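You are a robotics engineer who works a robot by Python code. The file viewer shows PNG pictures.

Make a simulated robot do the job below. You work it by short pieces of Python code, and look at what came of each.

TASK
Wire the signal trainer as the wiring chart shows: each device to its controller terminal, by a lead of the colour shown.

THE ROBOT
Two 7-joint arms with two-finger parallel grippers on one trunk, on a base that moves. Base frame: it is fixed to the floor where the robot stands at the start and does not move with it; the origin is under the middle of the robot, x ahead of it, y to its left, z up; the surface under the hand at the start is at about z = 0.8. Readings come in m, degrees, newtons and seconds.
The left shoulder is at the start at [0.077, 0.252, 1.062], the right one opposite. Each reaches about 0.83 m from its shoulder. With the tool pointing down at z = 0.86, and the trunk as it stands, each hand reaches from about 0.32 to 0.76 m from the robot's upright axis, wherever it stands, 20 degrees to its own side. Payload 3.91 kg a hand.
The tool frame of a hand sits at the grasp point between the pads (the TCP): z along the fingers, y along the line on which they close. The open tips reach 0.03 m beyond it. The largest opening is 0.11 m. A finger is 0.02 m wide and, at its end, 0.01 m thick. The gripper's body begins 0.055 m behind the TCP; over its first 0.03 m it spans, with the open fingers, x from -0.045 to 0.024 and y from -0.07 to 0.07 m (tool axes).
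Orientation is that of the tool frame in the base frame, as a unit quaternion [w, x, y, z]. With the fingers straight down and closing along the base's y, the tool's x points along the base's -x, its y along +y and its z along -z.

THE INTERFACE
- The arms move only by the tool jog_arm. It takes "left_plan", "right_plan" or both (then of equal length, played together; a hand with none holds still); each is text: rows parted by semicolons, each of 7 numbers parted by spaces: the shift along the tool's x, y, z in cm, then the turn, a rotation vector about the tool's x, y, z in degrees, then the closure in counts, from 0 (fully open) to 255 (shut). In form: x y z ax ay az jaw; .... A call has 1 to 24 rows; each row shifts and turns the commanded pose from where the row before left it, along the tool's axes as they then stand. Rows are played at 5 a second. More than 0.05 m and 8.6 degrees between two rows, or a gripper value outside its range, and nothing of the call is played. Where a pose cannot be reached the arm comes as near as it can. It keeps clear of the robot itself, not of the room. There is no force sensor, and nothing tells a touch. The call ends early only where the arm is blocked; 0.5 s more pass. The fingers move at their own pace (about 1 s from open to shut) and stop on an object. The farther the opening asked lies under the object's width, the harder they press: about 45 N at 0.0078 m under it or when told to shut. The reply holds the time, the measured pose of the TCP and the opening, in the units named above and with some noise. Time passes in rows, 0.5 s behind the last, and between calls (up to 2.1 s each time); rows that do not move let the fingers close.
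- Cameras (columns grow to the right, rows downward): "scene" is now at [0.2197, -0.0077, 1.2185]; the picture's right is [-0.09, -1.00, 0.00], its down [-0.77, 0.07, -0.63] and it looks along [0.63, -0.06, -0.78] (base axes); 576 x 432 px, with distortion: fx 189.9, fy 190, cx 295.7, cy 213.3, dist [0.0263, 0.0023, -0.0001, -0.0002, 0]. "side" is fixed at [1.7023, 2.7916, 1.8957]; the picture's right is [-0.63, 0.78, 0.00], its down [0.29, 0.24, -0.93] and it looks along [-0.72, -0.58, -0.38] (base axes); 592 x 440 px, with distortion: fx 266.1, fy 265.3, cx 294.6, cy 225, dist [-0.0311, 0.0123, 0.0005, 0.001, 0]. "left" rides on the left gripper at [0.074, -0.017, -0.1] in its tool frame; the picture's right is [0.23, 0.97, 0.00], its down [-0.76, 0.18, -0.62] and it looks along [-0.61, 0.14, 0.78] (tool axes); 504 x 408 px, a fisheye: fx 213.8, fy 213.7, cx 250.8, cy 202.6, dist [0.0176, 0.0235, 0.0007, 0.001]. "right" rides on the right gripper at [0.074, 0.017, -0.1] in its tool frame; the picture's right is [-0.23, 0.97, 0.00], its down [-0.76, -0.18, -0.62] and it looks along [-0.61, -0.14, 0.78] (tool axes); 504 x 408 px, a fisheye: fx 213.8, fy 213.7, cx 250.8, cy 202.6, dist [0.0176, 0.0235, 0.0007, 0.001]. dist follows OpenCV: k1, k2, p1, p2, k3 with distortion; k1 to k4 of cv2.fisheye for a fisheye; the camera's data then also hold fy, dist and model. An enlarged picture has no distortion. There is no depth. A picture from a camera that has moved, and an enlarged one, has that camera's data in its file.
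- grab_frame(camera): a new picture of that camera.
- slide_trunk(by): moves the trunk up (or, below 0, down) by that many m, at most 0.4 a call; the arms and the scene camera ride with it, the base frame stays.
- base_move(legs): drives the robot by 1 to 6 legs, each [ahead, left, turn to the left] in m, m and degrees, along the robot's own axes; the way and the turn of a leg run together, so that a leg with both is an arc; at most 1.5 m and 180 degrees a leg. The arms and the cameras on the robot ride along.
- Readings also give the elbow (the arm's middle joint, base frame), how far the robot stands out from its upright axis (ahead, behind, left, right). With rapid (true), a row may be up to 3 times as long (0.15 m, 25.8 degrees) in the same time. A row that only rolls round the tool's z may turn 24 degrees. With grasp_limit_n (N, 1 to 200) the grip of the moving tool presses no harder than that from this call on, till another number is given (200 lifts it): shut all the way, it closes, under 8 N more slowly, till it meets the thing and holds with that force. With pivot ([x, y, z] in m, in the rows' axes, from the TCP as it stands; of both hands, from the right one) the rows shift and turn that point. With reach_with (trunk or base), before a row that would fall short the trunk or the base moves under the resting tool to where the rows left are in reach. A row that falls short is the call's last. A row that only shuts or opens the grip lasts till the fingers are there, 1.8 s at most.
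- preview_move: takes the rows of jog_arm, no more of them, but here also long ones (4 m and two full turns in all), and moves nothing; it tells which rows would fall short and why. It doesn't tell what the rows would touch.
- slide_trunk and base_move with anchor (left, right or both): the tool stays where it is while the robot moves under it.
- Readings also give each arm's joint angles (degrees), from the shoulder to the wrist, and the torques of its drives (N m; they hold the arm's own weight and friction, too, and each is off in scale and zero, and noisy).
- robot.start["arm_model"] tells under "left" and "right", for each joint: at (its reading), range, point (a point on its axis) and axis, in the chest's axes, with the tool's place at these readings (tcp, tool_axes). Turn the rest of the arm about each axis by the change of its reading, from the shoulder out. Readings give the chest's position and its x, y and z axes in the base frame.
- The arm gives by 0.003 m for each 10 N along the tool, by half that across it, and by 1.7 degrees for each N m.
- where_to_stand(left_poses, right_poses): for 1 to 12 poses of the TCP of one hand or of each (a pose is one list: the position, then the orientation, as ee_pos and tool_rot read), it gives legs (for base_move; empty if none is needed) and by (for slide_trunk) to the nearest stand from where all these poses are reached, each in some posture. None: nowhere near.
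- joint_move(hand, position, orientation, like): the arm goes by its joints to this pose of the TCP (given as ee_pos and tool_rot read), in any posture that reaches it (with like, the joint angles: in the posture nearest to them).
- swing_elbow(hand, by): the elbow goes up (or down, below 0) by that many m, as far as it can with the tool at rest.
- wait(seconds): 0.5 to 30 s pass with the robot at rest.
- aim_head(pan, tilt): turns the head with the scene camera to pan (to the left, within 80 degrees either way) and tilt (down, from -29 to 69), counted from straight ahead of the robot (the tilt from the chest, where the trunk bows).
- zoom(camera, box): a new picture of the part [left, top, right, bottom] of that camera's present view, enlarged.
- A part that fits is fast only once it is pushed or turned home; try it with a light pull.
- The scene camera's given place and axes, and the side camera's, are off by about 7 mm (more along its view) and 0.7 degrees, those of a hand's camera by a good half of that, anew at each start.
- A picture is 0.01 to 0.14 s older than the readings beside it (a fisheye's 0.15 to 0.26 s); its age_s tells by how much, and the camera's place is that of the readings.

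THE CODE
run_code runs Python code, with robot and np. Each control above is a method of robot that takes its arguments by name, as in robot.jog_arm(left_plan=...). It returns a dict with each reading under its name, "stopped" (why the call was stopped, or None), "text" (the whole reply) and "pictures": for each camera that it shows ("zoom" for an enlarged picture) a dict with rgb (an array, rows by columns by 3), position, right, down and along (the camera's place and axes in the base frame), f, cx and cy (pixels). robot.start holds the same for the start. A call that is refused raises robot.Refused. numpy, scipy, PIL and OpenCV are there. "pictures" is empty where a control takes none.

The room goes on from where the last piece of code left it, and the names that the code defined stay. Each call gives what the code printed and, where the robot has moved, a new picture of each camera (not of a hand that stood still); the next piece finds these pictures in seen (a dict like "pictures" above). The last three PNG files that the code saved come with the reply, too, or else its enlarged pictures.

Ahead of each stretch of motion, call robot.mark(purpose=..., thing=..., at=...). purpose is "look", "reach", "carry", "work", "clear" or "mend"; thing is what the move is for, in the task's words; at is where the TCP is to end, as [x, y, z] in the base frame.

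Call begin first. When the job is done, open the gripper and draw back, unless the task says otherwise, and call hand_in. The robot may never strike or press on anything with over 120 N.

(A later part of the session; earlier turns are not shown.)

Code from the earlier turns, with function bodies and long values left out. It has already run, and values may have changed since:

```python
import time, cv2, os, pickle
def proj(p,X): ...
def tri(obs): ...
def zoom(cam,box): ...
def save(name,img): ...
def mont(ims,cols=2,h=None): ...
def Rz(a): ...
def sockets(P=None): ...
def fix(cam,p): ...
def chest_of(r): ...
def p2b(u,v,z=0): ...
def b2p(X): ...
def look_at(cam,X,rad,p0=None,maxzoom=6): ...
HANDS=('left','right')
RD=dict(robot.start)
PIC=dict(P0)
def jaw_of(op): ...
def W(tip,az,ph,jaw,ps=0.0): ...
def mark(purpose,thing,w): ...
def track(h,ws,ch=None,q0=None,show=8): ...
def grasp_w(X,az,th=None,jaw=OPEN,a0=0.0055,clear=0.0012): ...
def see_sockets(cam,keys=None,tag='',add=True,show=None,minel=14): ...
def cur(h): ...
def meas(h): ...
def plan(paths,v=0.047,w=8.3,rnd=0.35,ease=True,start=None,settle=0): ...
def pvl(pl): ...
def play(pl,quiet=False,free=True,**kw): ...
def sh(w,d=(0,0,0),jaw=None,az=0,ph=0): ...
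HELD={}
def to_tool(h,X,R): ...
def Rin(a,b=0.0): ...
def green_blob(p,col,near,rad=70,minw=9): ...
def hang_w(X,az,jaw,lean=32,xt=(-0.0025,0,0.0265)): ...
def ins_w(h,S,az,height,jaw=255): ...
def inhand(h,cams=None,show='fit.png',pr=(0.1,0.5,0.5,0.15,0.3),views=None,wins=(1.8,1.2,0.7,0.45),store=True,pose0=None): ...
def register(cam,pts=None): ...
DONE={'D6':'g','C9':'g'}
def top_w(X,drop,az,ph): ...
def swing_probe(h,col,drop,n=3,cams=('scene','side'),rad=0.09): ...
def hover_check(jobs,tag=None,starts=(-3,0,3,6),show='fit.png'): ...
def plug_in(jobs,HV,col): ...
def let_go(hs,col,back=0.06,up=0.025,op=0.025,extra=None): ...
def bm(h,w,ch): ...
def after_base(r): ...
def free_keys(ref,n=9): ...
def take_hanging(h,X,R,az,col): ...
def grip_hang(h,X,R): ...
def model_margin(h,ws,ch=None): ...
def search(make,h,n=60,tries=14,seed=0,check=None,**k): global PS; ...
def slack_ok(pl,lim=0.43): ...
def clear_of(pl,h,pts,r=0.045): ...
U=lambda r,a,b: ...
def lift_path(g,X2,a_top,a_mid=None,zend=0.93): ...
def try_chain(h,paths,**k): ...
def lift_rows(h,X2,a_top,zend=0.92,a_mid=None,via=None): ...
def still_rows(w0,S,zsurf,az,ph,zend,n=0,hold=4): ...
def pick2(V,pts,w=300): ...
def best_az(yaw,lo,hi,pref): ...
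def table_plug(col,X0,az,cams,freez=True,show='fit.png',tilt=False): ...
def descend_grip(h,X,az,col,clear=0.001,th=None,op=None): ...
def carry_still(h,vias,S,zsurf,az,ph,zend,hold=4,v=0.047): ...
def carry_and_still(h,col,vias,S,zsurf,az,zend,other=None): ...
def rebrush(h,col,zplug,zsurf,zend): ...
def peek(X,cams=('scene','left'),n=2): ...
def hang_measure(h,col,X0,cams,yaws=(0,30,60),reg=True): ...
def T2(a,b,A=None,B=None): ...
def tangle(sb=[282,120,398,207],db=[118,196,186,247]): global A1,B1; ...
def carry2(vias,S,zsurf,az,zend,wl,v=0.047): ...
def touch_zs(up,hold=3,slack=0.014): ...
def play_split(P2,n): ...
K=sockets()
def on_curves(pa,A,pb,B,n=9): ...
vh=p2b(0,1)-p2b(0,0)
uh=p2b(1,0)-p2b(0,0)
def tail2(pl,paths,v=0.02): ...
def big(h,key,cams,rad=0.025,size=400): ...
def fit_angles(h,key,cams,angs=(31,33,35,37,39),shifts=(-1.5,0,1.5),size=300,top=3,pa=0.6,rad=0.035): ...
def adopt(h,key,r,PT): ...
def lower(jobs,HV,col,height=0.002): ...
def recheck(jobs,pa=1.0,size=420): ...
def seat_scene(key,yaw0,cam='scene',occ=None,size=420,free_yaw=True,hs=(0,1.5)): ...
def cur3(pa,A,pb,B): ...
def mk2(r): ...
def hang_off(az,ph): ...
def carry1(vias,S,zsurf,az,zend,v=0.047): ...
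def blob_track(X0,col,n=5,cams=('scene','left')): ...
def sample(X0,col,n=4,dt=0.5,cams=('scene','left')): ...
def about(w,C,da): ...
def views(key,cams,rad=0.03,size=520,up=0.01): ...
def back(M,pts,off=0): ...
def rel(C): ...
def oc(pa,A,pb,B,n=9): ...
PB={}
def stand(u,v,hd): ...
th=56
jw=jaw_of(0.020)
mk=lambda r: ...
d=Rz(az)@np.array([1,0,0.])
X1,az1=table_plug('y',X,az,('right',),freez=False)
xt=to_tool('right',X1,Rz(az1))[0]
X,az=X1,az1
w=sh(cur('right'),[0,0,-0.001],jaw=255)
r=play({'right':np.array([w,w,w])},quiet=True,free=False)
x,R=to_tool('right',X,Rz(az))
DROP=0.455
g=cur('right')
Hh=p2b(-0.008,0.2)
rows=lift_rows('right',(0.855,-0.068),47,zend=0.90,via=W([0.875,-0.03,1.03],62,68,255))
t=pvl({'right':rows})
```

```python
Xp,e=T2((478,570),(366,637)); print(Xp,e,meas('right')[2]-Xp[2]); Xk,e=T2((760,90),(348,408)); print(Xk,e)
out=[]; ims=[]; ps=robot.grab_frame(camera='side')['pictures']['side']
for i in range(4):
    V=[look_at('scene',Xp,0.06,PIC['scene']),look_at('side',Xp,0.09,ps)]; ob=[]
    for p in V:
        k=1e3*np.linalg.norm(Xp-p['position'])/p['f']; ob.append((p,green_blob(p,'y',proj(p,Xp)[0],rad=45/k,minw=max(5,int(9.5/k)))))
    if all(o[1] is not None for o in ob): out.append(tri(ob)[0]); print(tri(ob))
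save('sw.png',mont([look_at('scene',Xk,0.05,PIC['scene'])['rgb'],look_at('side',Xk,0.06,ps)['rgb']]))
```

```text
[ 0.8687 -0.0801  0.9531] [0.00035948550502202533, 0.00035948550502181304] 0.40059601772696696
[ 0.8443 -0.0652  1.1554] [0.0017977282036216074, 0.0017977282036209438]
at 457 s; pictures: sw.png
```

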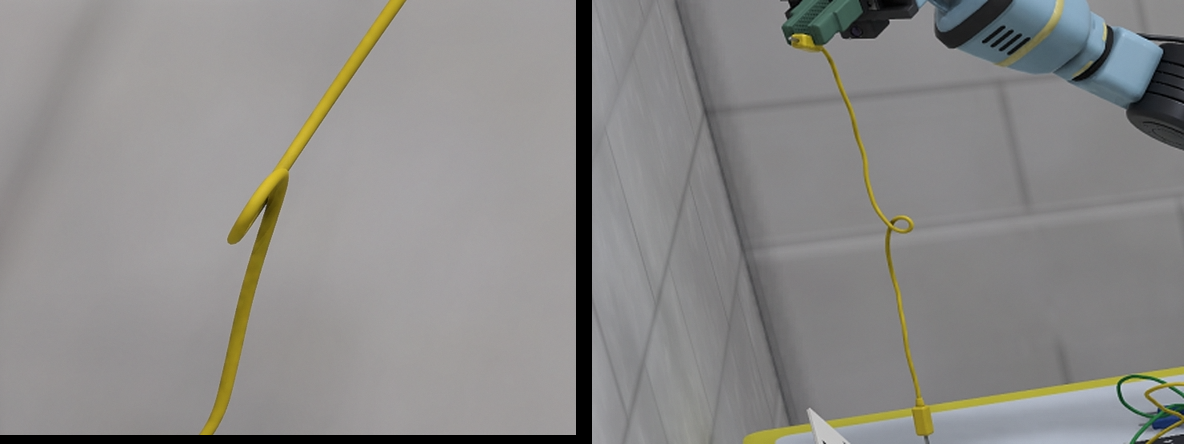

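```python
DROP=0.402; zend=0.935; wait_l=sh(hang_w(np.array([Hh[0],Hh[1],zend]),75,jaw_of(0.036)),0.08*(Rz(75)@np.array([1,0,0.])))
vias=[top_w(np.r_[p2b(0.215,0.13)[:2],0.985],DROP,56,78),top_w(np.r_[p2b(0.135,0.255)[:2],0.99],DROP,70,78),top_w(np.r_[p2b(0.01,0.235)[:2],0.965],DROP,86,78)]
P2,nA=carry2(vias,Hh,0.8508,90,zend,[wait_l]); t=pvl(P2); t2=pvl({h:p[:nA+3] for h,p in P2.items()}); print(len(P2['right']),nA,t[:200],t2[:100])
pp=P2['right'][:nA,:3]+np.array([hang_off(w[3],78) for w in P2['right'][:nA]])-[0,0,DROP+0.028]; print(np.c_[[b2p(x) for x in pp],pp[:,2]-0.8508].round(3))
if 'every row' in t and 'every row' in t2:
    mark('carry','last yellow lead',P2['right'][-1]); play_split(P2,nA+3)
    seq=peek(np.array([Hh[0],Hh[1],zend]),n=3)
```

```text
38 19 every row is in reach every row is in reach
[[ 0.288 -0.1    0.073]
 [ 0.284 -0.089  0.075]
 [ 0.279 -0.071  0.078]
 [ 0.271 -0.046  0.081]
 [ 0.26  -0.013  0.086]
 [ 0.248  0.026  0.091]
 [ 0.233  0.069  0.097]
 [ 0.216  0.111  0.102]
 [ 0.198  0.152  0.106]
 [ 0.176  0.191  0.109]
 [ 0.148  0.224  0.109]
 [ 0.11   0.243  0.105]
 [ 0.069  0.244  0.098]
 [ 0.033  0.236  0.086]
 [ 0.009  0.226  0.067]
 [-0.     0.215  0.045]
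 [-0.005  0.207  0.028]
 [-0.007  0.202  0.018]
 [-0.008  0.2    0.015]]
right tip [0.673  0.3654 1.3377] ang [90.22 77.98  0.09] open 0.0117 q [146, 28, -67, 85, 138, -50, 158] elbow z 1.2014
left tip [0.6934 0.394  0.9305] ang [ 74.88 -32.08  -0.03] open 0.0358 q [114, 38, -71, 99, -70, 83, 133] elbow z 1.0398
t 466.6 chest [0.2576, 0.2964, 1.0763] base [0.1993, 0.2952, 2.2]
right miss mm [-1.6 -0.7  0.7] deg [ 0.22 -0.02  0.09] off [-0.8  0.7  0.1]
left miss mm [-2.   0.6  0.2] deg [-0.12 -0.08 -0.03] off [ 2.3  0.7 -1.3]
at 468 s; pictures: scene, right, left, side, sw.png
```

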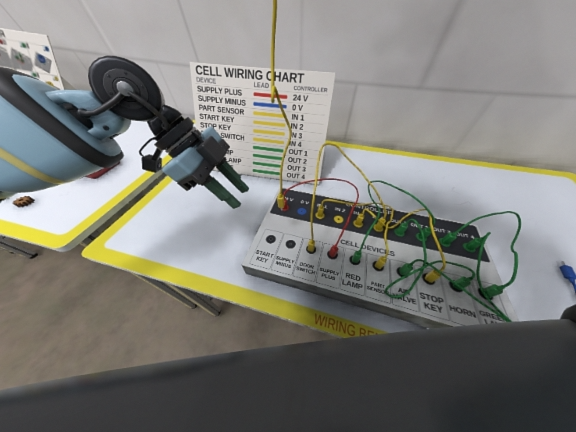

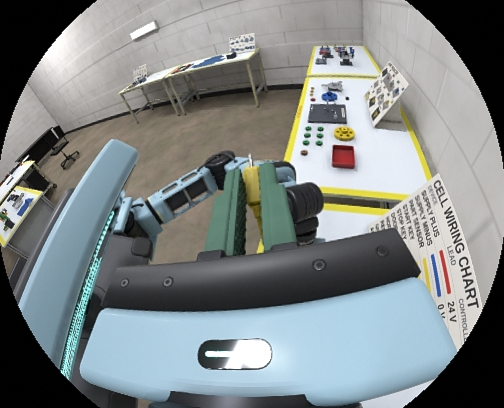

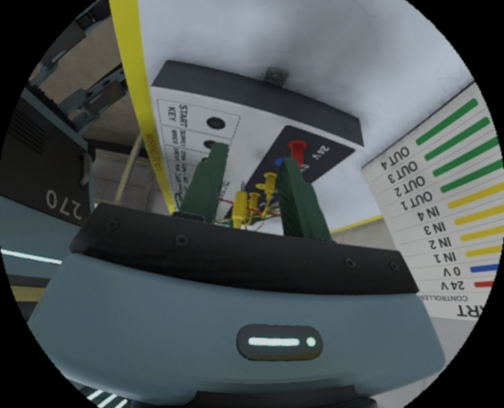

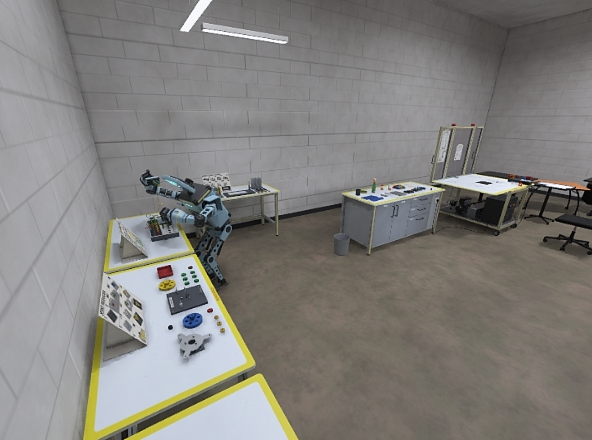

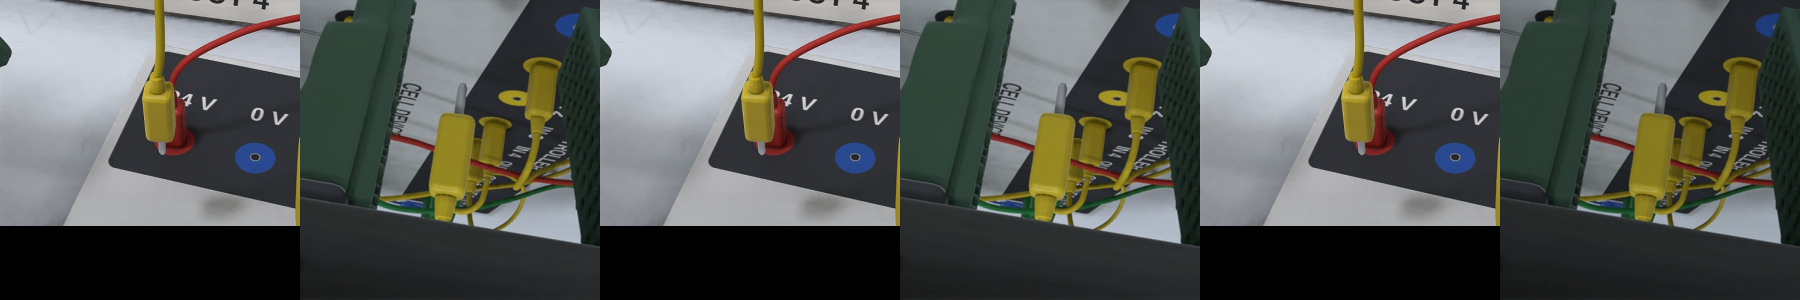

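```python
def free_keys(ref,n=9):
    K=sockets(); fr=[k for k in K if k not in DONE]; rest=sorted([k for k in K if k in DONE],key=lambda k:np.linalg.norm(K[k][:2]-np.asarray(ref)[:2]))
    return fr+rest[:max(0,n-len(fr))]
X0,e=pick2(seq[-1],[(158,112),(153,157)]); print(X0,e)
Xh,Rh,yh,ims,sc=hang_measure('left','y',X0,('left','scene'),yaws=(0,30,60,80)); a=best_az(yh,55,100,75); print(a)
if sc>0.7:
    take_hanging('left',Xh,Rh,a,'y'); inhand('left',cams=('left',),pr=(0.1,0.3,1.5,0.1,0.3),show='hand.png')
    a_=zoom('scene',[255,130,415,250]); A1=fix('scene',a_); save('a.png',cv2.resize(a_['rgb'],None,fx=2,fy=2,interpolation=cv2.INTER_CUBIC))
```

```text
[0.6752 0.3126 0.9368] [0.0002744980915172841, 0.00027449809151733307]
left sees 4 sockets, mean offset mm [-1.15 -1.5 ] spread [0.19 0.24]
left registered: shift [ 0.99  1.   -0.38] turn [-0.03 -0.12 -0.07]
scene sees 6 sockets, mean offset mm [0.27 0.08] spread [0.03 0.06]
scene registered: shift [-0.14  0.   -0.13] turn [-0.01  0.   -0.01]
plug [0.6755 0.3124 0.9358] for this hand [0.6746 0.3114 0.9362] yaw 73 axis [ 0.    -0.002 -1.   ] score [0.9  0.94]
73.35225570828257
miss [ 1.5 -1.1  0.4]
grip left 0.0116 plug in tool [-1.3  0.  25.5] angle 31.7
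in hand left [-1.48 -0.06 25.47] angle 32.2 change [-0.16 -0.14 -0.06  0.46 -0.05] [[74, 12, 36]] err 0.14
at 471 s; pictures: scene, left, side, fit.png, hand.png, a.png
```

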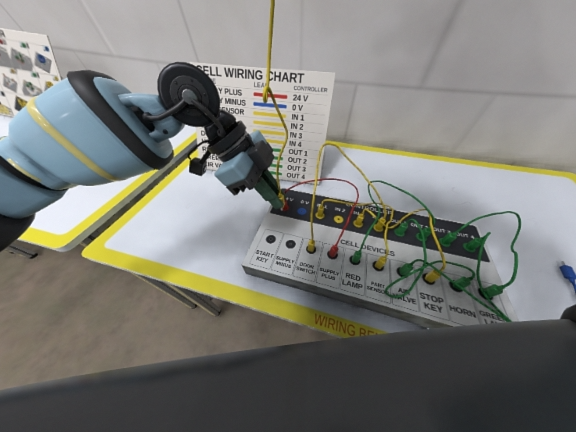

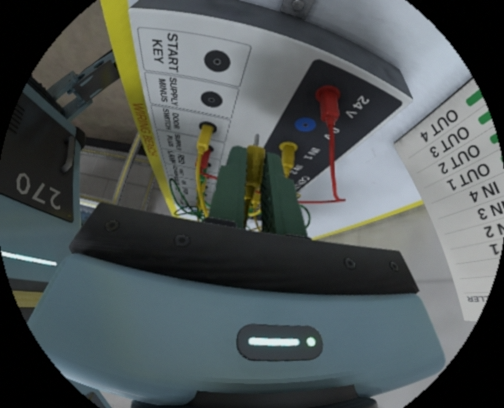

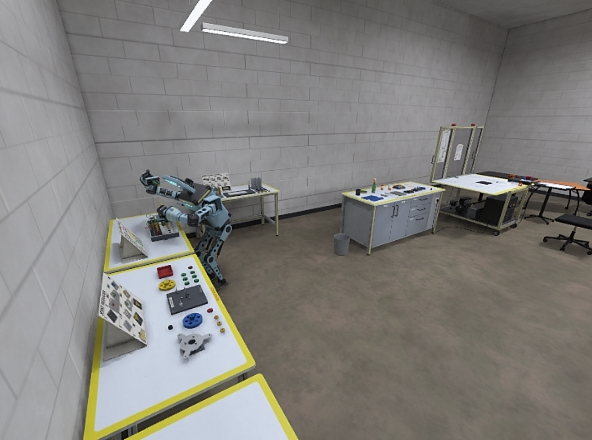

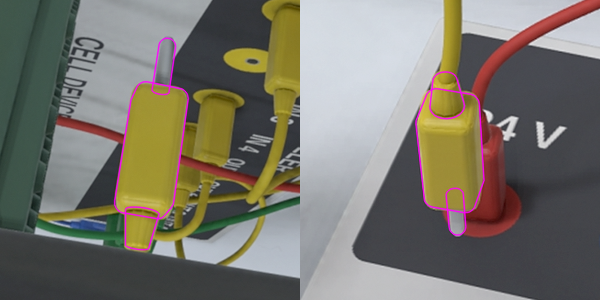

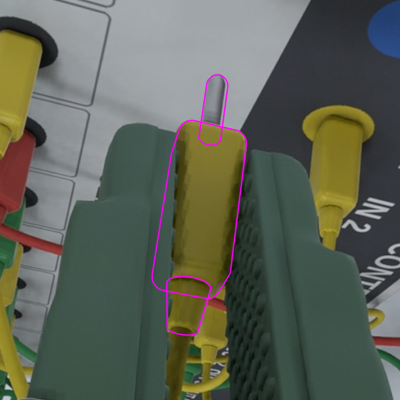

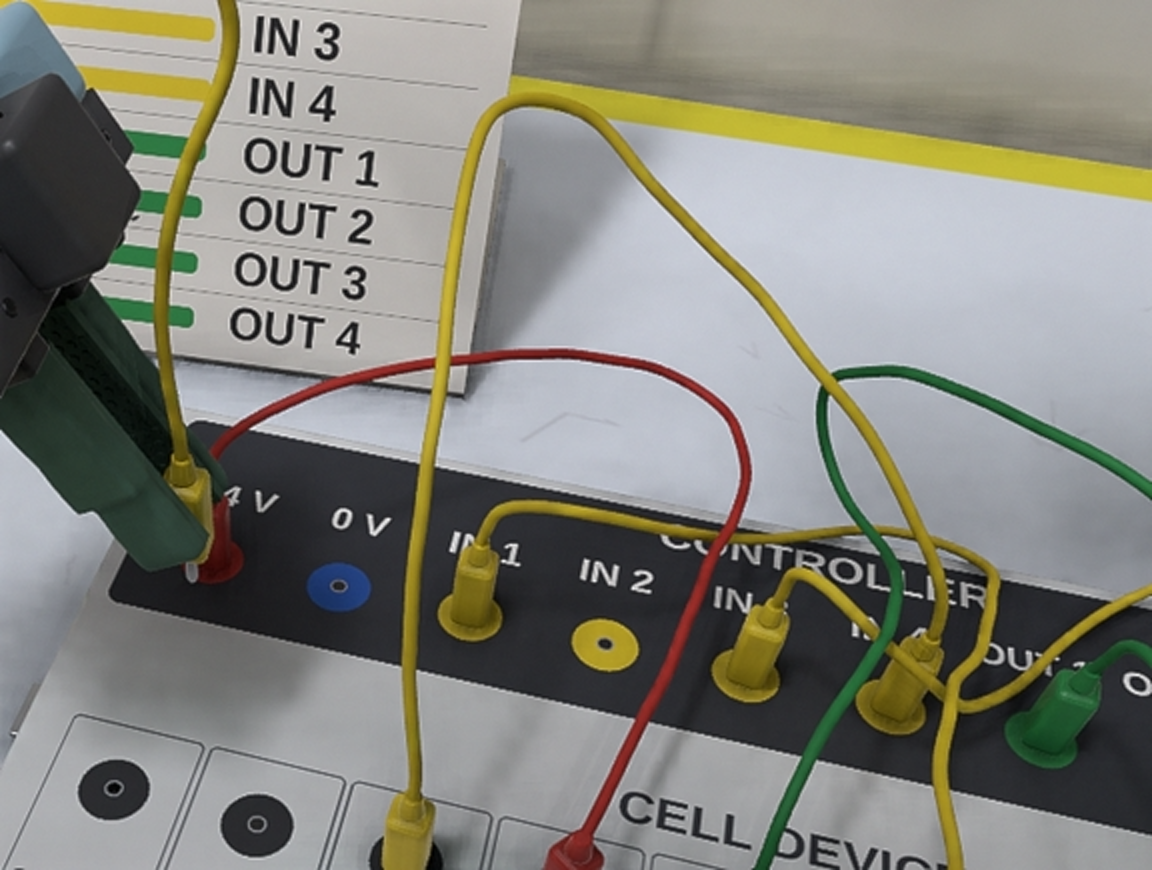

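```python
def reg_for(jobs,tag=None):
    cams=sorted({c for k,cs in jobs.values() for c in cs}); ks=[k for k,_ in jobs.values()]; K=sockets()
    for c in cams:
        if c=='side': continue
        ref=K[jobs[c][0]] if c in jobs else np.mean([K[k] for k in ks],0)
        register(c,see_sockets(c,keys=free_keys(ref,10),add=False))
wl=ins_w('left',K['D0'],68,0.009); wr=ins_w('right',K['C3'],238,0.009); ar=sh(wr,0.003*vh-0.006*uh+[0,0,0.10],az=-8); al=sh(wl,[0,0,0.035]); l0=cur('left')
mk=lambda r:{'right':[W([U(r,.63,.70),U(r,.24,.31),U(r,1.17,1.24)],U(r,115,140),U(r,35,55),255),W([U(r,.64,.69),U(r,.16,.21),U(r,1.07,1.11)],U(r,185,210),U(r,-20,2),255),ar],
  'left':[l0*0.7+al*0.3+np.r_[0,0,0.005,0,0,0,0],l0*0.35+al*0.65+np.r_[0,0,0.005,0,0,0,0],al]}
pl=search(mk,'right',check=lambda p:slack_ok(p,0.385),n=60)
pl=tail2(pl,{'right':[sh(wr,0.002*vh+[0,0,0.03],az=-1),wr],'left':[sh(wl,[0,0,0.012]),wl]},v=0.022)
t=pvl(pl); print(t,len(pl['right'])); track('right',pl['right'])
if 'every row' in t:
    mark('carry','yellow lead: to START KEY and IN 2',wr); play(pl)
    jobs={'left':('D0',('left','scene')),'right':('C3',('right','left','scene'))}
    HV=hover_check(jobs); VV,MM=views('C3',('right','scene','left'))
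```

```text
try 0 of 60 rows 23 margin 10
    [  0.67   0.3    1.18 118.75  37.44   0.   255.  ]
    [  0.64   0.19   1.08 205.18 -19.5    0.   255.  ]
    [  0.68   0.18   0.98 230.   -33.73   1.16 255.  ]
every row is in reach 31
    ([147, 27, -69, 83, 141, -54, 155], [0.56, -0.07, 1.2], 17, 6)
    ([147, 23, -73, 73, 144, -80, 141], [0.57, -0.05, 1.21], 20, 10)
    ([149, 19, -80, 67, 142, -98, 124], [0.57, -0.02, 1.22], 16, 8)
    ([153, 16, -87, 69, 137, -107, 104], [0.57, -0.01, 1.24], 7, 7)
    ([158, 19, -93, 81, 131, -105, 85], [0.55, -0.03, 1.26], 10, 8)
    ([156, 27, -88, 99, 118, -100, 73], [0.54, -0.07, 1.24], 13, 9)
    ([151, 40, -84, 118, 105, -91, 57], [0.53, -0.14, 1.2], 18, 11)
    ([137, 53, -84, 128, 91, -72, 34], [0.51, -0.2, 1.13], 15, 14)
    ([132, 57, -89, 129, 86, -63, 23], [0.5, -0.21, 1.1], 14, 4)
    ([124, 58, -91, 129, 81, -57, 18], [0.49, -0.21, 1.07], 15, 2)
    ([123, 58, -92, 129, 80, -57, 17], [0.49, -0.21, 1.07], 15, 0)
    ([123, 58, -92, 129, 80, -57, 17], [0.49, -0.21, 1.07], 15, 0)
right tip [0.6861 0.1693 0.8832] ang [238.15 -33.56   1.06] open 0.0117 q [111, 58, -79, 128, 78, -63, 15] elbow z 1.0388
left tip [0.6381 0.3405 0.8824] ang [ 67.73 -32.25  -0.12] open 0.0116 q [109, 34, -74, 107, -76, 77, 136] elbow z 1.0143
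t 477.6 chest [0.257, 0.2969, 1.0796] base [0.1993, 0.2953, 2.2]
right miss mm [ 2.4 -1.1  1.1] deg [ 0.15  0.17 -0.1 ] off [-3.4  1.8 -1.1]
left miss mm [-0.3  1.1 -0.5] deg [-0.27 -0.07 -0.17] off [ 0.9  0.7 -1.2]
left sees 5 sockets, mean offset mm [-1.14 -1.1 ] spread [0.11 0.32]
left registered: shift [ 1.14  0.29 -0.26] turn [ 0.04 -0.06 -0.01]
right sees 4 sockets, mean offset mm [ 1.08 -0.17] spread [0.41 0.31]
right registered: shift [-1.63  0.29  0.07] turn [-0.01  0.08 -0.26]
scene sees 10 sockets, mean offset mm [0.35 0.12] spread [0.03 0.07]
scene registered: shift [-0.31 -0.03 -0.28] turn [-0.01 -0.02 -0.01]
   start 0 score 1.63 [0.83 0.8 ] in tool [-1.7  -0.06 26.24] angle 31.4
left D0 pin - socket mm [0.47 0.55 7.56] axis [-0.008 -0.011 -1.   ]
   start 0 score 2.05 [0.51 0.66 0.89] in tool [-7.41 -0.18 28.71] angle 34.9
right C3 pin - socket mm [ 1.14 -1.83  9.7 ] axis [-0.007 -0.024 -1.   ]
at 478 s; pictures: scene, right, left, side, fit.png, a.png
```

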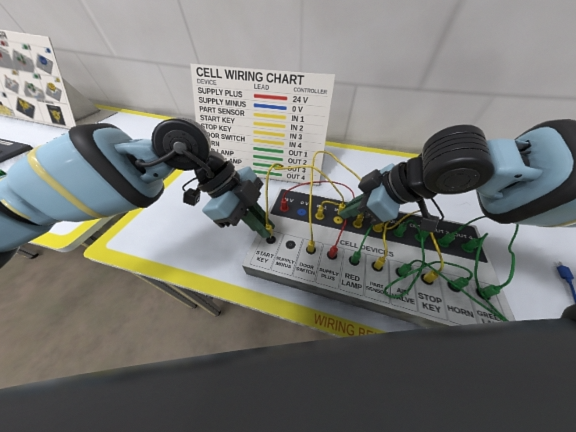

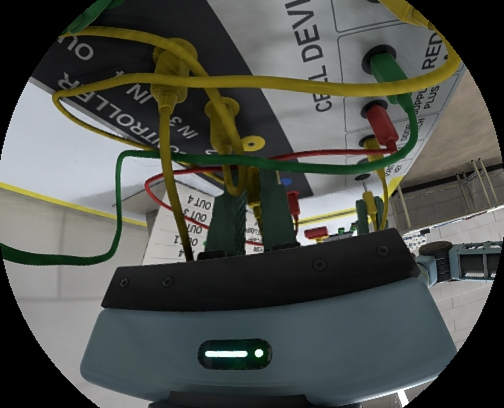

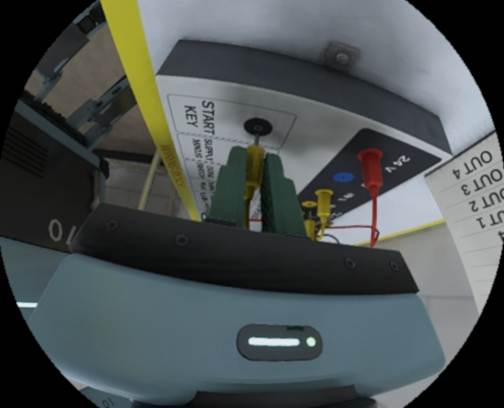

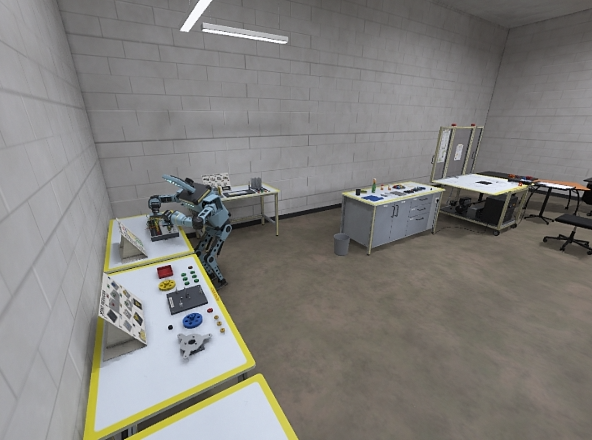

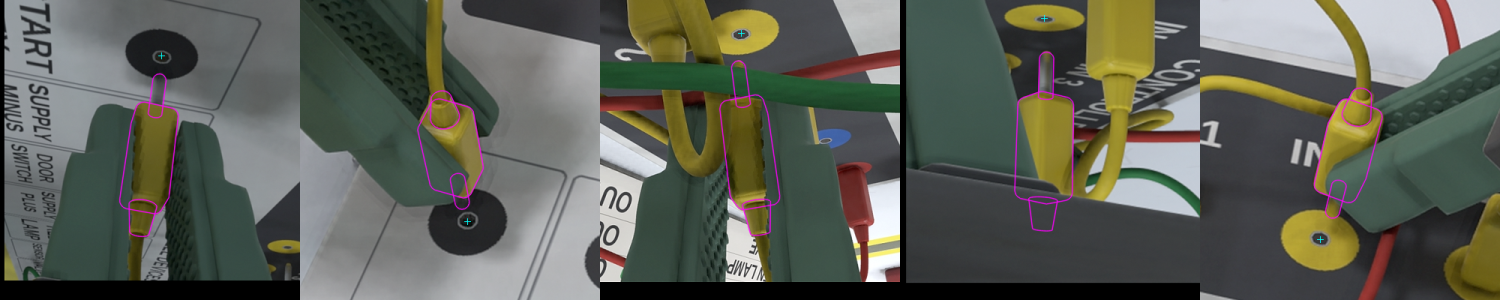

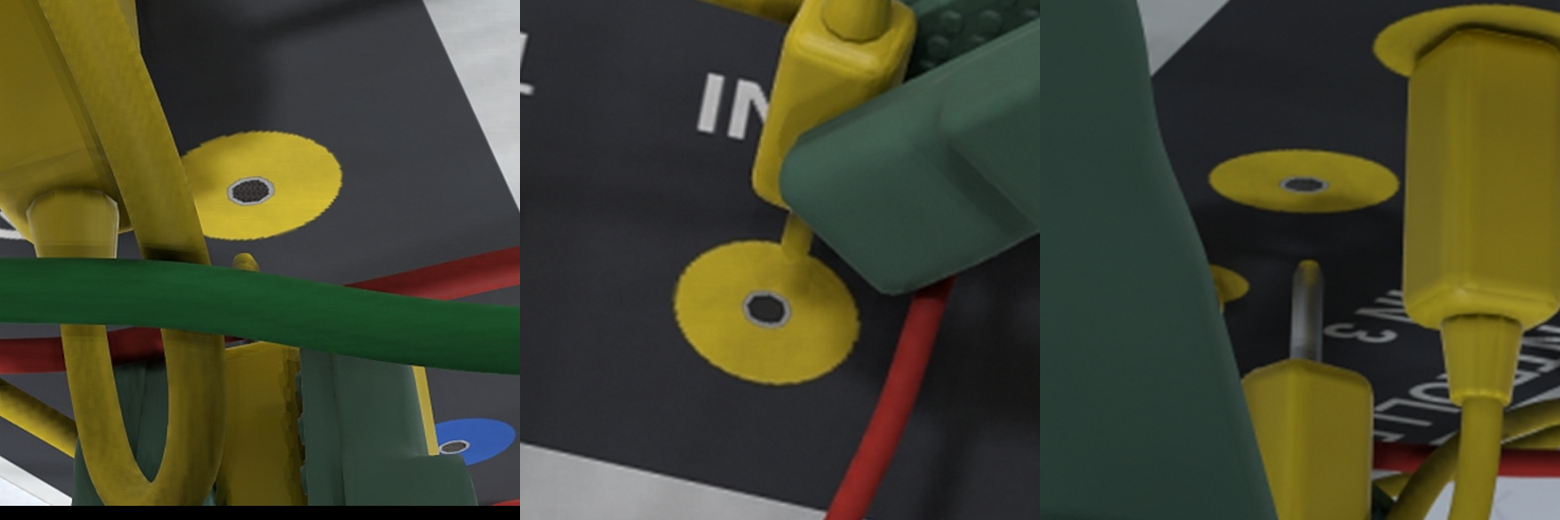

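```python
ok=plug_in(jobs,HV,'y'); print(ok); VV,MM=views('C3',('right','scene','left'))
```

```text
left sees 5 sockets, mean offset mm [ 0.34 -0.88] spread [0.27 0.45]
left registered: shift [ 0.19  0.17 -0.08] turn [ 0.07 -0.07 -0.17]
right sees 3 sockets, mean offset mm [ 1.47 -2.26] spread [0.5  0.66]
right registered: shift [-1.81  0.68  1.  ] turn [-0.03  0.06 -0.03]
scene sees 10 sockets, mean offset mm [0.35 0.07] spread [0.04 0.07]
scene registered: shift [-0.3   0.01 -0.27] turn [-0.01 -0.02 -0.01]
   start 0 score 1.66 [0.79 0.87] in tool [-1.57 -0.09 26.  ] angle 30.9
left D0 pin - socket mm [-0.29  0.16  2.43] axis [-0.003 -0.007 -1.   ]
   start 0 score 2.21 [0.65 0.69 0.87] in tool [-7.44 -0.19 28.77] angle 34.7
right C3 pin - socket mm [0.45 1.21 2.21] axis [ 0.004  0.004 -1.   ]
entered {'left': np.float64(5.24), 'right': np.float64(4.08)} {'left': array([-1.15, -1.08]), 'right': array([-0.18,  0.81])}
pushed {'left': np.float64(13.42), 'right': np.float64(12.38)}
left sees 3 sockets, mean offset mm [-1.79 -0.62] spread [0.09 0.11]
left registered: shift [ 1.53  0.1  -0.15] turn [ 0.01 -0.03  0.09]
right sees 2 sockets, mean offset mm [0.27 0.15] spread [0.01 0.17]
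right registered: shift [-0.28  0.18 -0.11] turn [-0.02  0.01 -0.  ]
scene sees 7 sockets, mean offset mm [0.29 0.1 ] spread [0.05 0.06]
scene registered: shift [-0.27 -0.08 -0.16] turn [ 0.   -0.01 -0.01]
left D0 front face - socket mm [ 0.21 -0.43  0.12] change [ 0.14  0.12 -0.04 -0.32 -0.22  0.01] err 0.09
right C3 front face - socket mm [0.24 0.01 0.18] change [ 0.17  0.06 -0.01  0.26 -0.47 -0.4 ] err 0.09
True
at 481 s; pictures: scene, right, left, side, hover.png, fit.png, a.png
```

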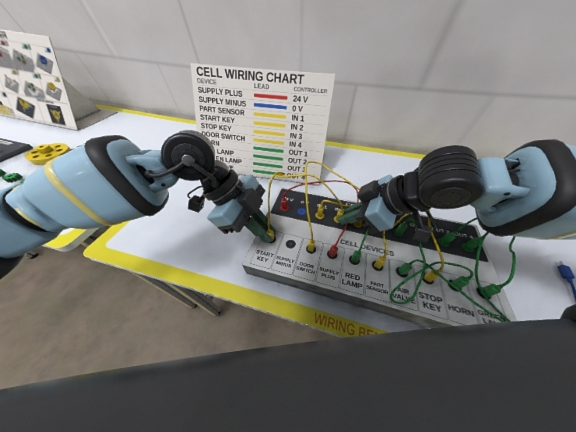

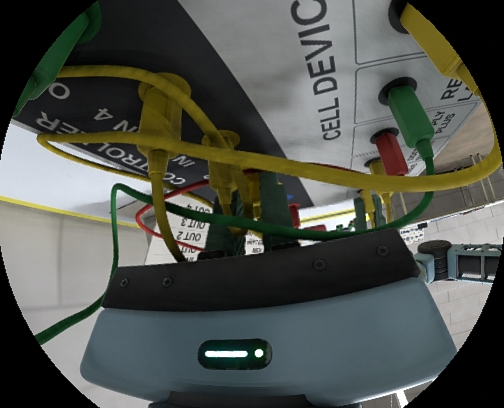

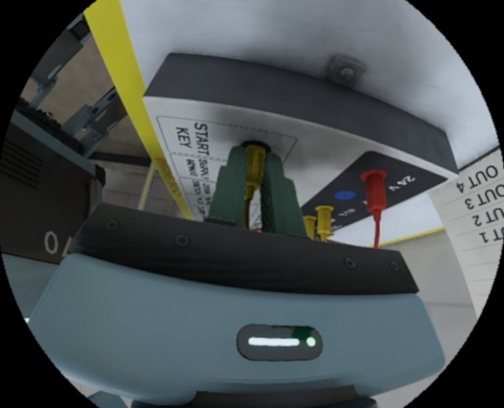

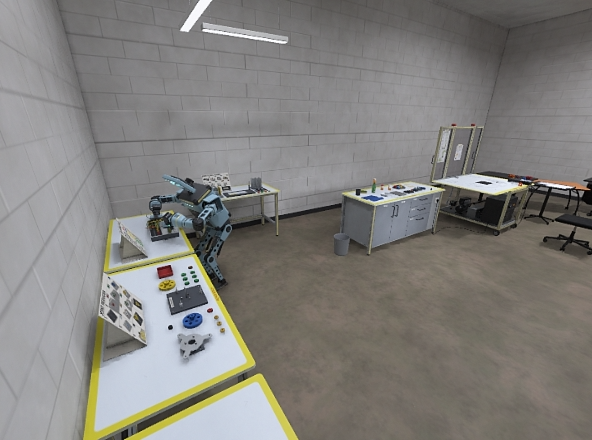

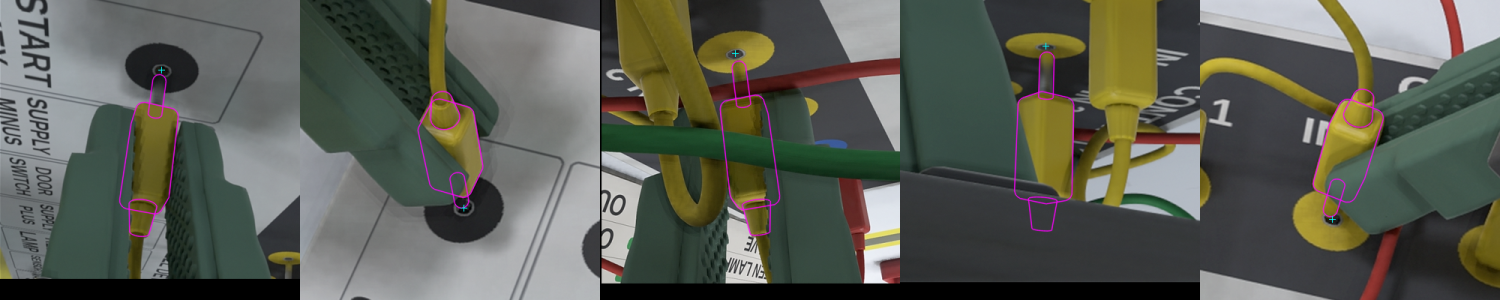

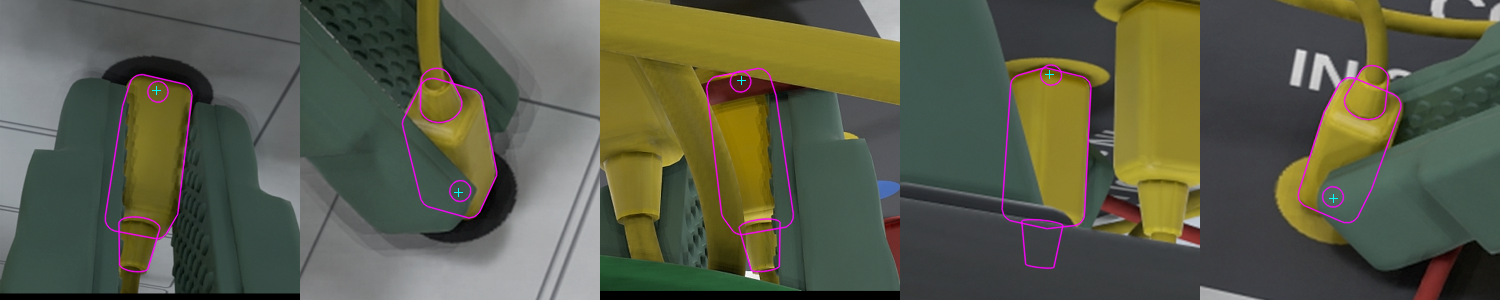

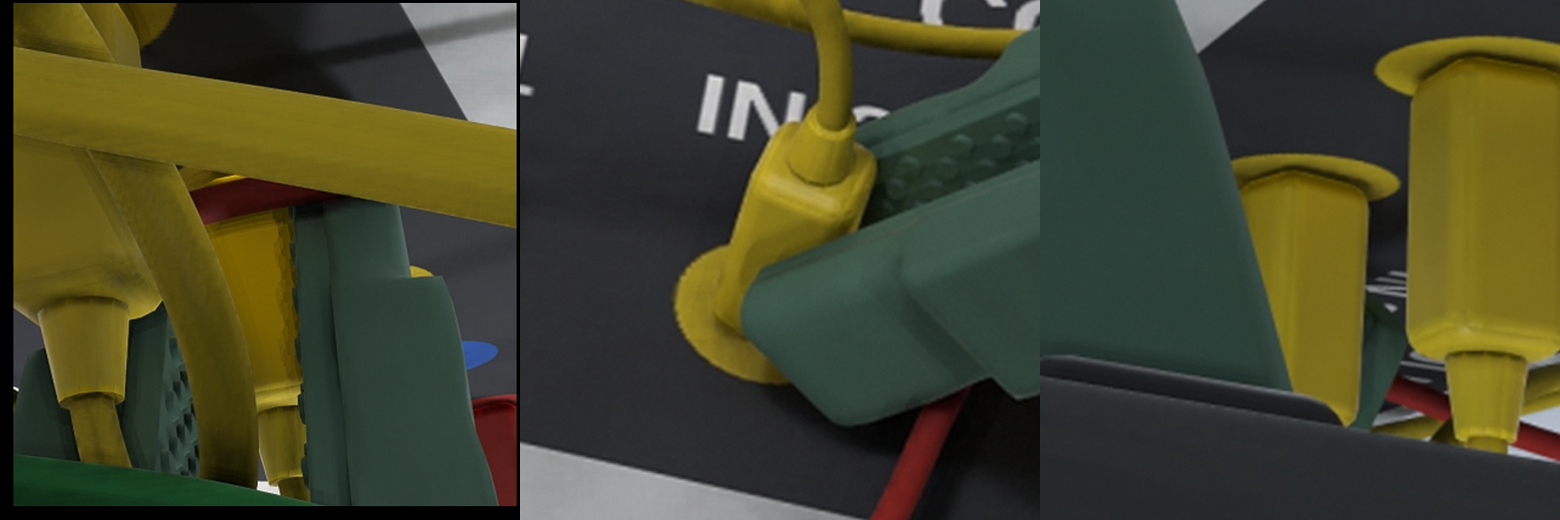

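```python
DONE.update({'D0':'y','C3':'y'})
let_go(HANDS,'y',back=0.04,up=0.035,op=0.022,extra={'left':[0.02,0.06,0.01],'right':[0.0,-0.05,0.11]})
tangle(sb=[240,125,420,260],db=[132,202,186,243])
```

```text
left tip [0.6659 0.4195 0.9391] ang [ 67.89 -31.58  -0.07] open 0.0216 q [114, 42, -69, 102, -68, 88, 128] elbow z 1.0377
right tip [0.6686 0.0995 1.0355] ang [238.1  -35.2    0.82] open 0.0217 q [126, 67, -66, 124, 105, -77, 4] elbow z 1.0929
t 484.0 chest [0.2584, 0.2956, 1.0779] base [0.1993, 0.2952, 2.2]
left miss mm [-0.5  0.5 -1.2] deg [-0.02 -0.16  0.18] off [ 0.4  0.  -0.2]
right miss mm [-4.1 -0.9 -2.3] deg [-0.01 -0.09 -0.08] off [-0.1  2.5  1.9]
at 484 s; pictures: scene, right, left, side, a.png, b.png
```

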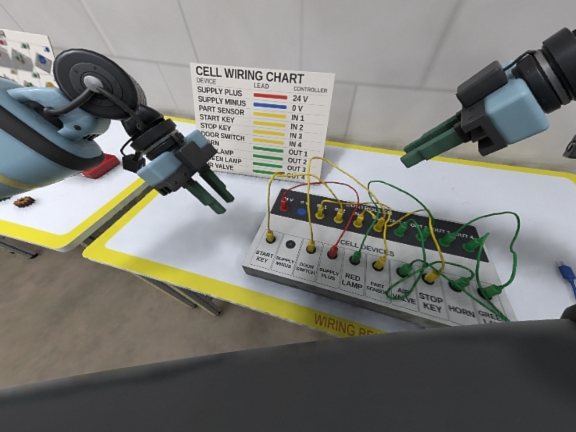

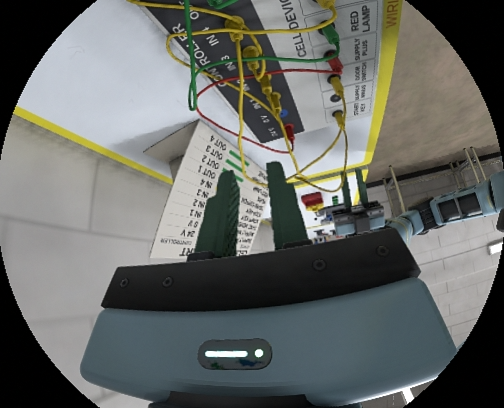

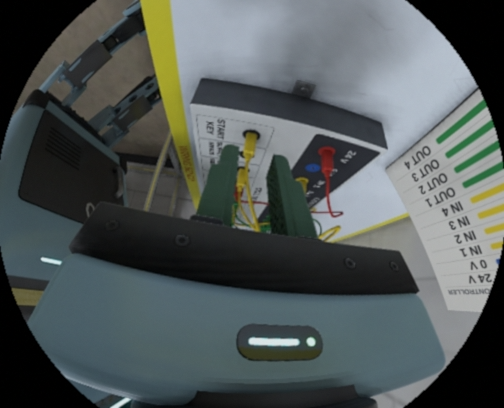

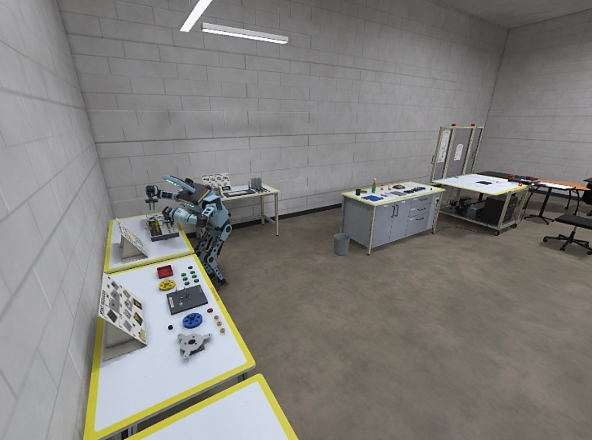

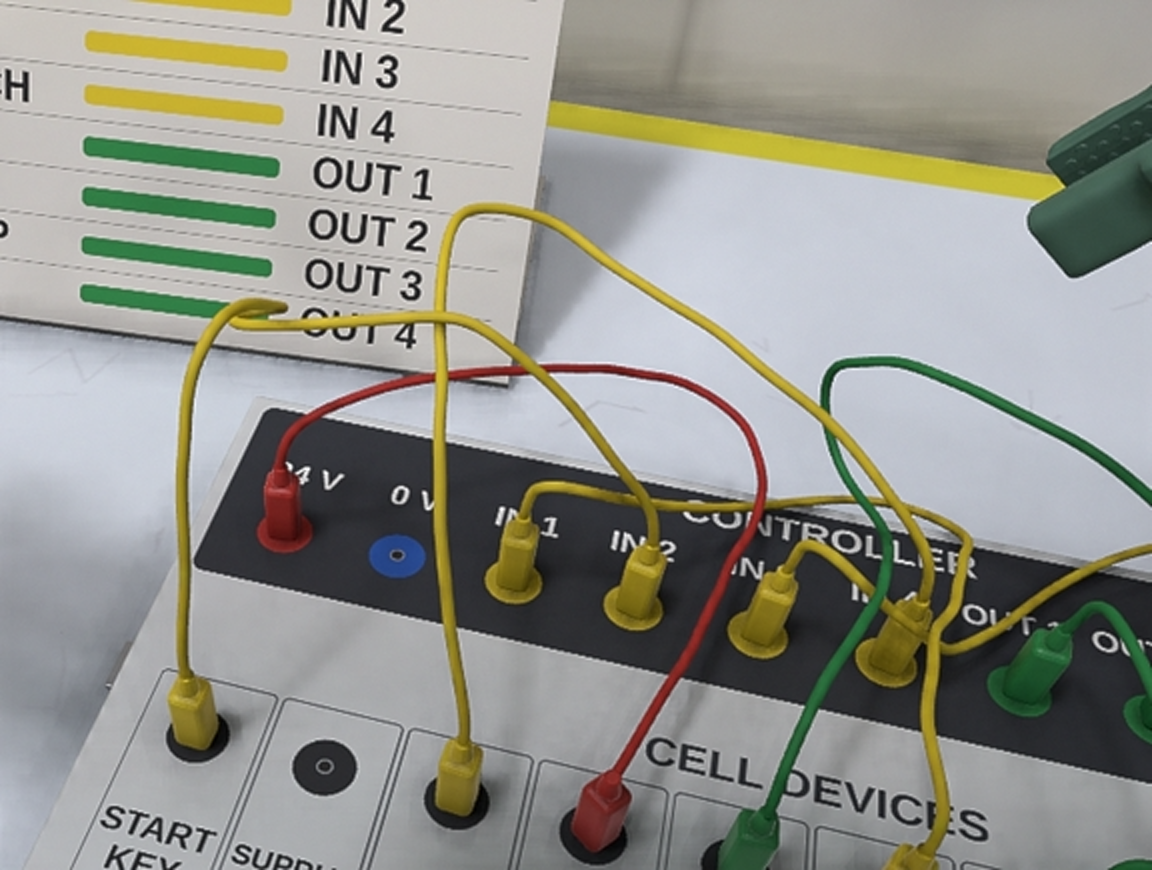

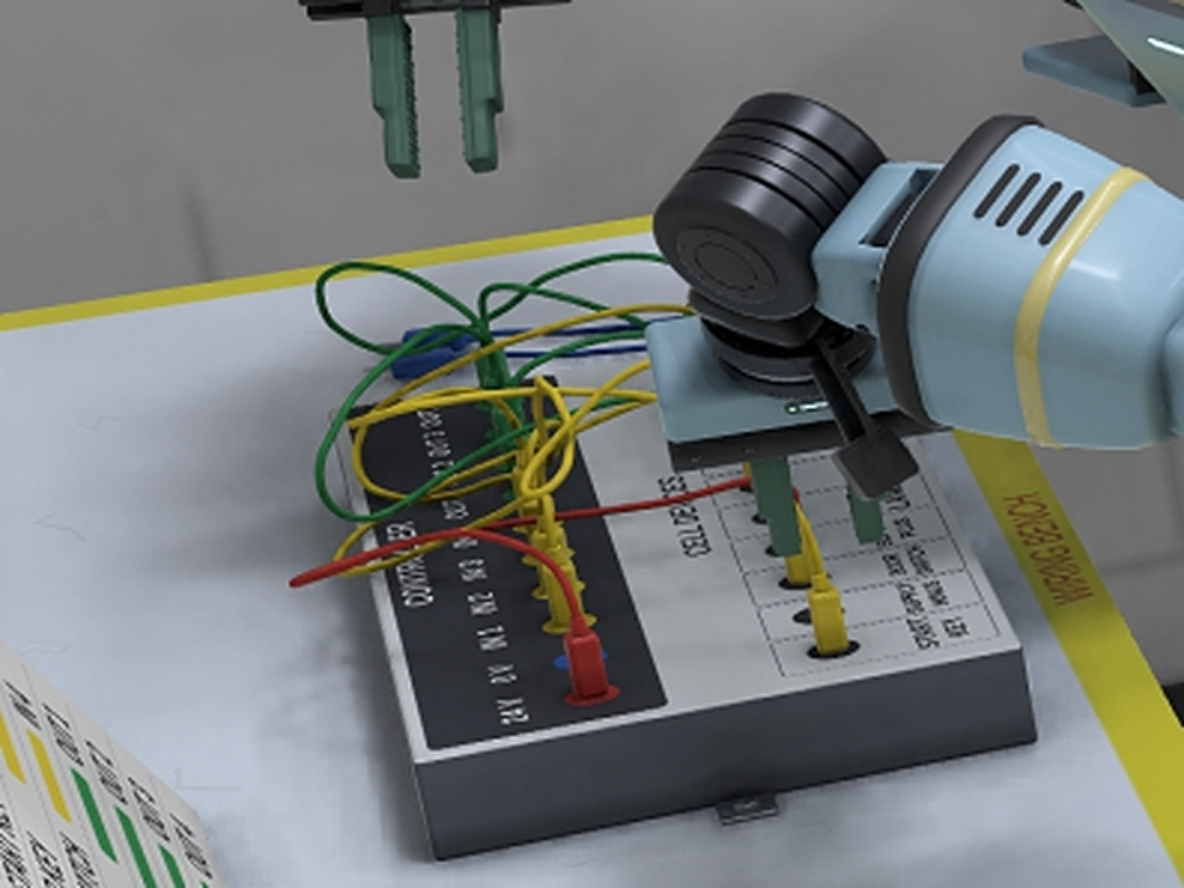

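```python
z=zoom('right',[215,55,385,215]); R1=fix('right',z); print(z['rgb'].shape); save('b.png',cv2.resize(z['rgb'],None,fx=2,fy=2,interpolation=cv2.INTER_CUBIC))
z=zoom('left',[215,120,355,245]); L1=fix('left',z); save('c.png',cv2.resize(z['rgb'],None,fx=2,fy=2,interpolation=cv2.INTER_CUBIC))
```

```text
(504, 504, 3)
at 484 s; pictures: b.png, c.png
```

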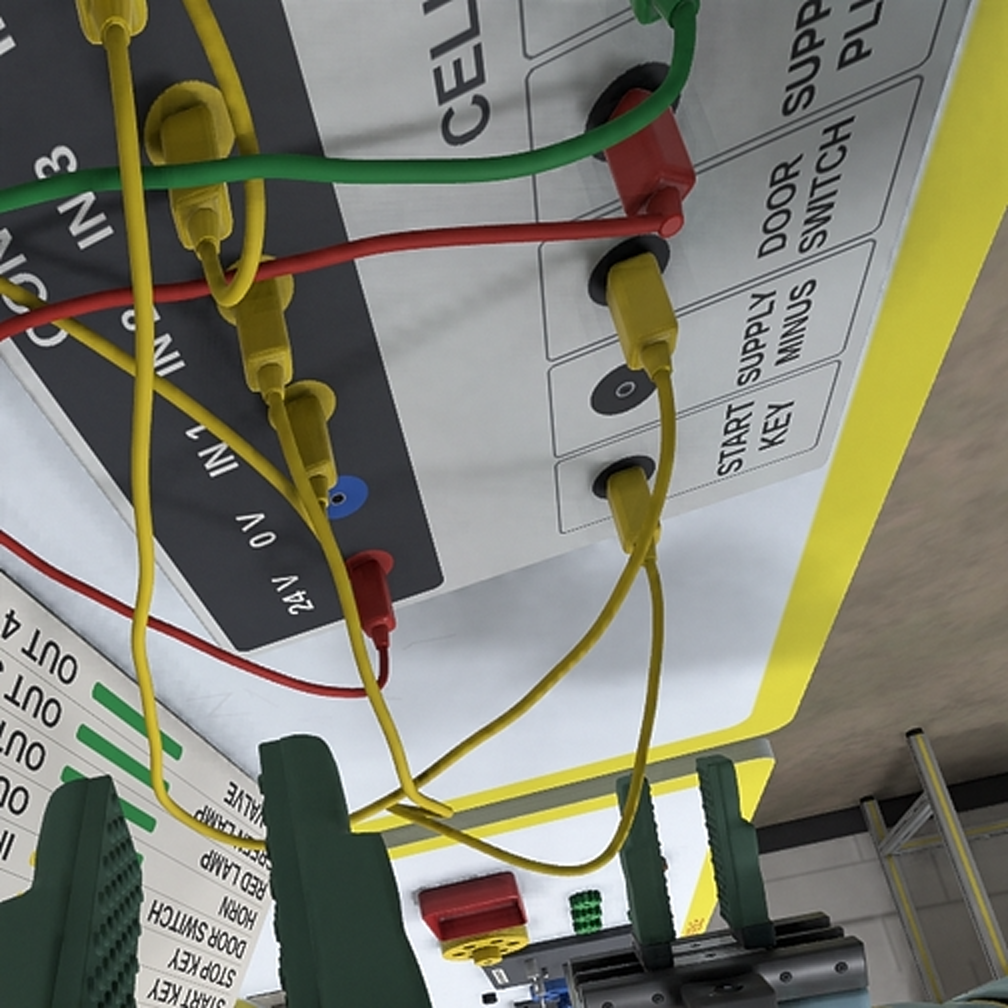

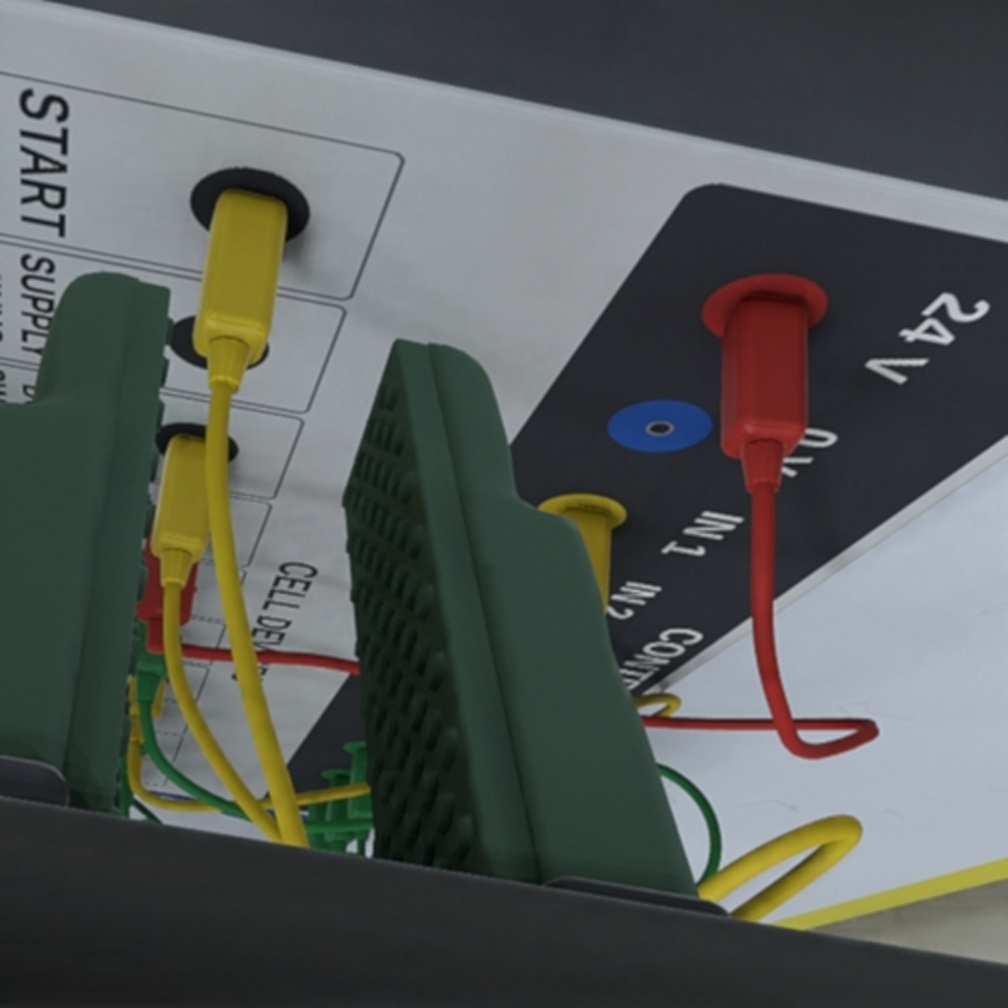

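```python
def puv(C): return np.c_[[b2p(x) for x in C],C[:,2]-0.8508]
S0=cur3(A1,[(187,675),(182,520),(190,385),(215,325),(250,303),(285,307)],R1,[(648,560),(657,650),(645,760),(622,845),(580,872),(500,858),(405,810)])
S3=cur3(A1,[(652,548),(645,500),(600,430),(540,370),(490,335),(440,317),(340,320),(235,324)],R1,[(275,395),(300,480),(340,580),(370,680),(400,765),(420,798),(450,810)])
S2=cur3(A1,[(462,740),(450,620),(440,480),(440,317),(445,245)],R1,[(660,375),(665,470),(640,560),(580,655),(500,730),(415,787),(352,822)])
S5=cur3(A1,[(922,598),(915,530),(850,440),(760,360),(660,298),(560,230),(490,208)],R1,[(118,45),(135,220),(147,400),(143,600),(150,720),(165,800),(230,842)])
for n,C in(('D0',S0),('C3',S3),('D2',S2),('C5',S5)): print(n); print(puv(C[::max(1,len(C)//7)]).round(3))
ch=chest_of(RD)
for k in('D1','C1'):
    print(k,'left',[(a,bm('left',W(K[k]+[0,0,0.012],a,-32,0),ch)) for a in(20,40,55,70,85,100,115,130)])
    print(k,'right',[(a,bm('right',W(K[k]+[0,0,0.012],a,-32,0),ch)) for a in(180,200,215,235,250,270,290,310)])
print('blue',[(n,t,da,bm('right',grasp_w(x,a+da,th=t),ch)) for n,(x,a) in PB.items() for t in(57,) for da in(0,10)])
```

```text
D0
[[-0.05   0.211  0.038]
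 [-0.046  0.21   0.069]
 [-0.038  0.211  0.094]
 [-0.03   0.211  0.117]
 [-0.021  0.211  0.136]
 [-0.004  0.209  0.148]
 [ 0.022  0.206  0.138]
 [ 0.045  0.204  0.119]]
C3
[[0.048 0.07  0.037]
 [0.047 0.077 0.061]
 [0.044 0.088 0.081]
 [0.043 0.102 0.099]
 [0.042 0.121 0.117]
 [0.038 0.15  0.132]
 [0.035 0.182 0.126]
 [0.039 0.217 0.114]]
D2
[[-0.049  0.118  0.038]
 [-0.046  0.123  0.063]
 [-0.036  0.128  0.083]
 [-0.02   0.134  0.098]
 [-0.002  0.141  0.11 ]
 [ 0.021  0.147  0.119]
 [ 0.047  0.153  0.126]]
C5
[[ 0.049 -0.023  0.04 ]
 [ 0.053 -0.014  0.061]
 [ 0.06   0.001  0.076]
 [ 0.068  0.019  0.089]
 [ 0.084  0.046  0.098]
 [ 0.098  0.077  0.104]
 [ 0.11   0.109  0.111]
 [ 0.107  0.142  0.125]]
D1 left [(20, 34), (40, 41), (55, 42), (70, 35), (85, 28), (100, 22), (115, 17), (130, 14)]
D1 right [(180, 16), (200, 11), (215, 9), (235, 11), (250, 15), (270, 22), (290, 31), (310, 40)]
C1 left [(20, 18), (40, 29), (55, 35), (70, 40), (85, 44), (100, 45), (115, 39), (130, 35)]
C1 right [(180, 26), (200, 23), (215, 23), (235, 27), (250, 31), (270, 40), (290, 47), (310, 41)]
blue [('in', 57, 0, 11), ('in', 57, 10, 15), ('out', 57, 0, 14), ('out', 57, 10, 19)]
at 484 s; pictures: none, as the robot has not moved
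```

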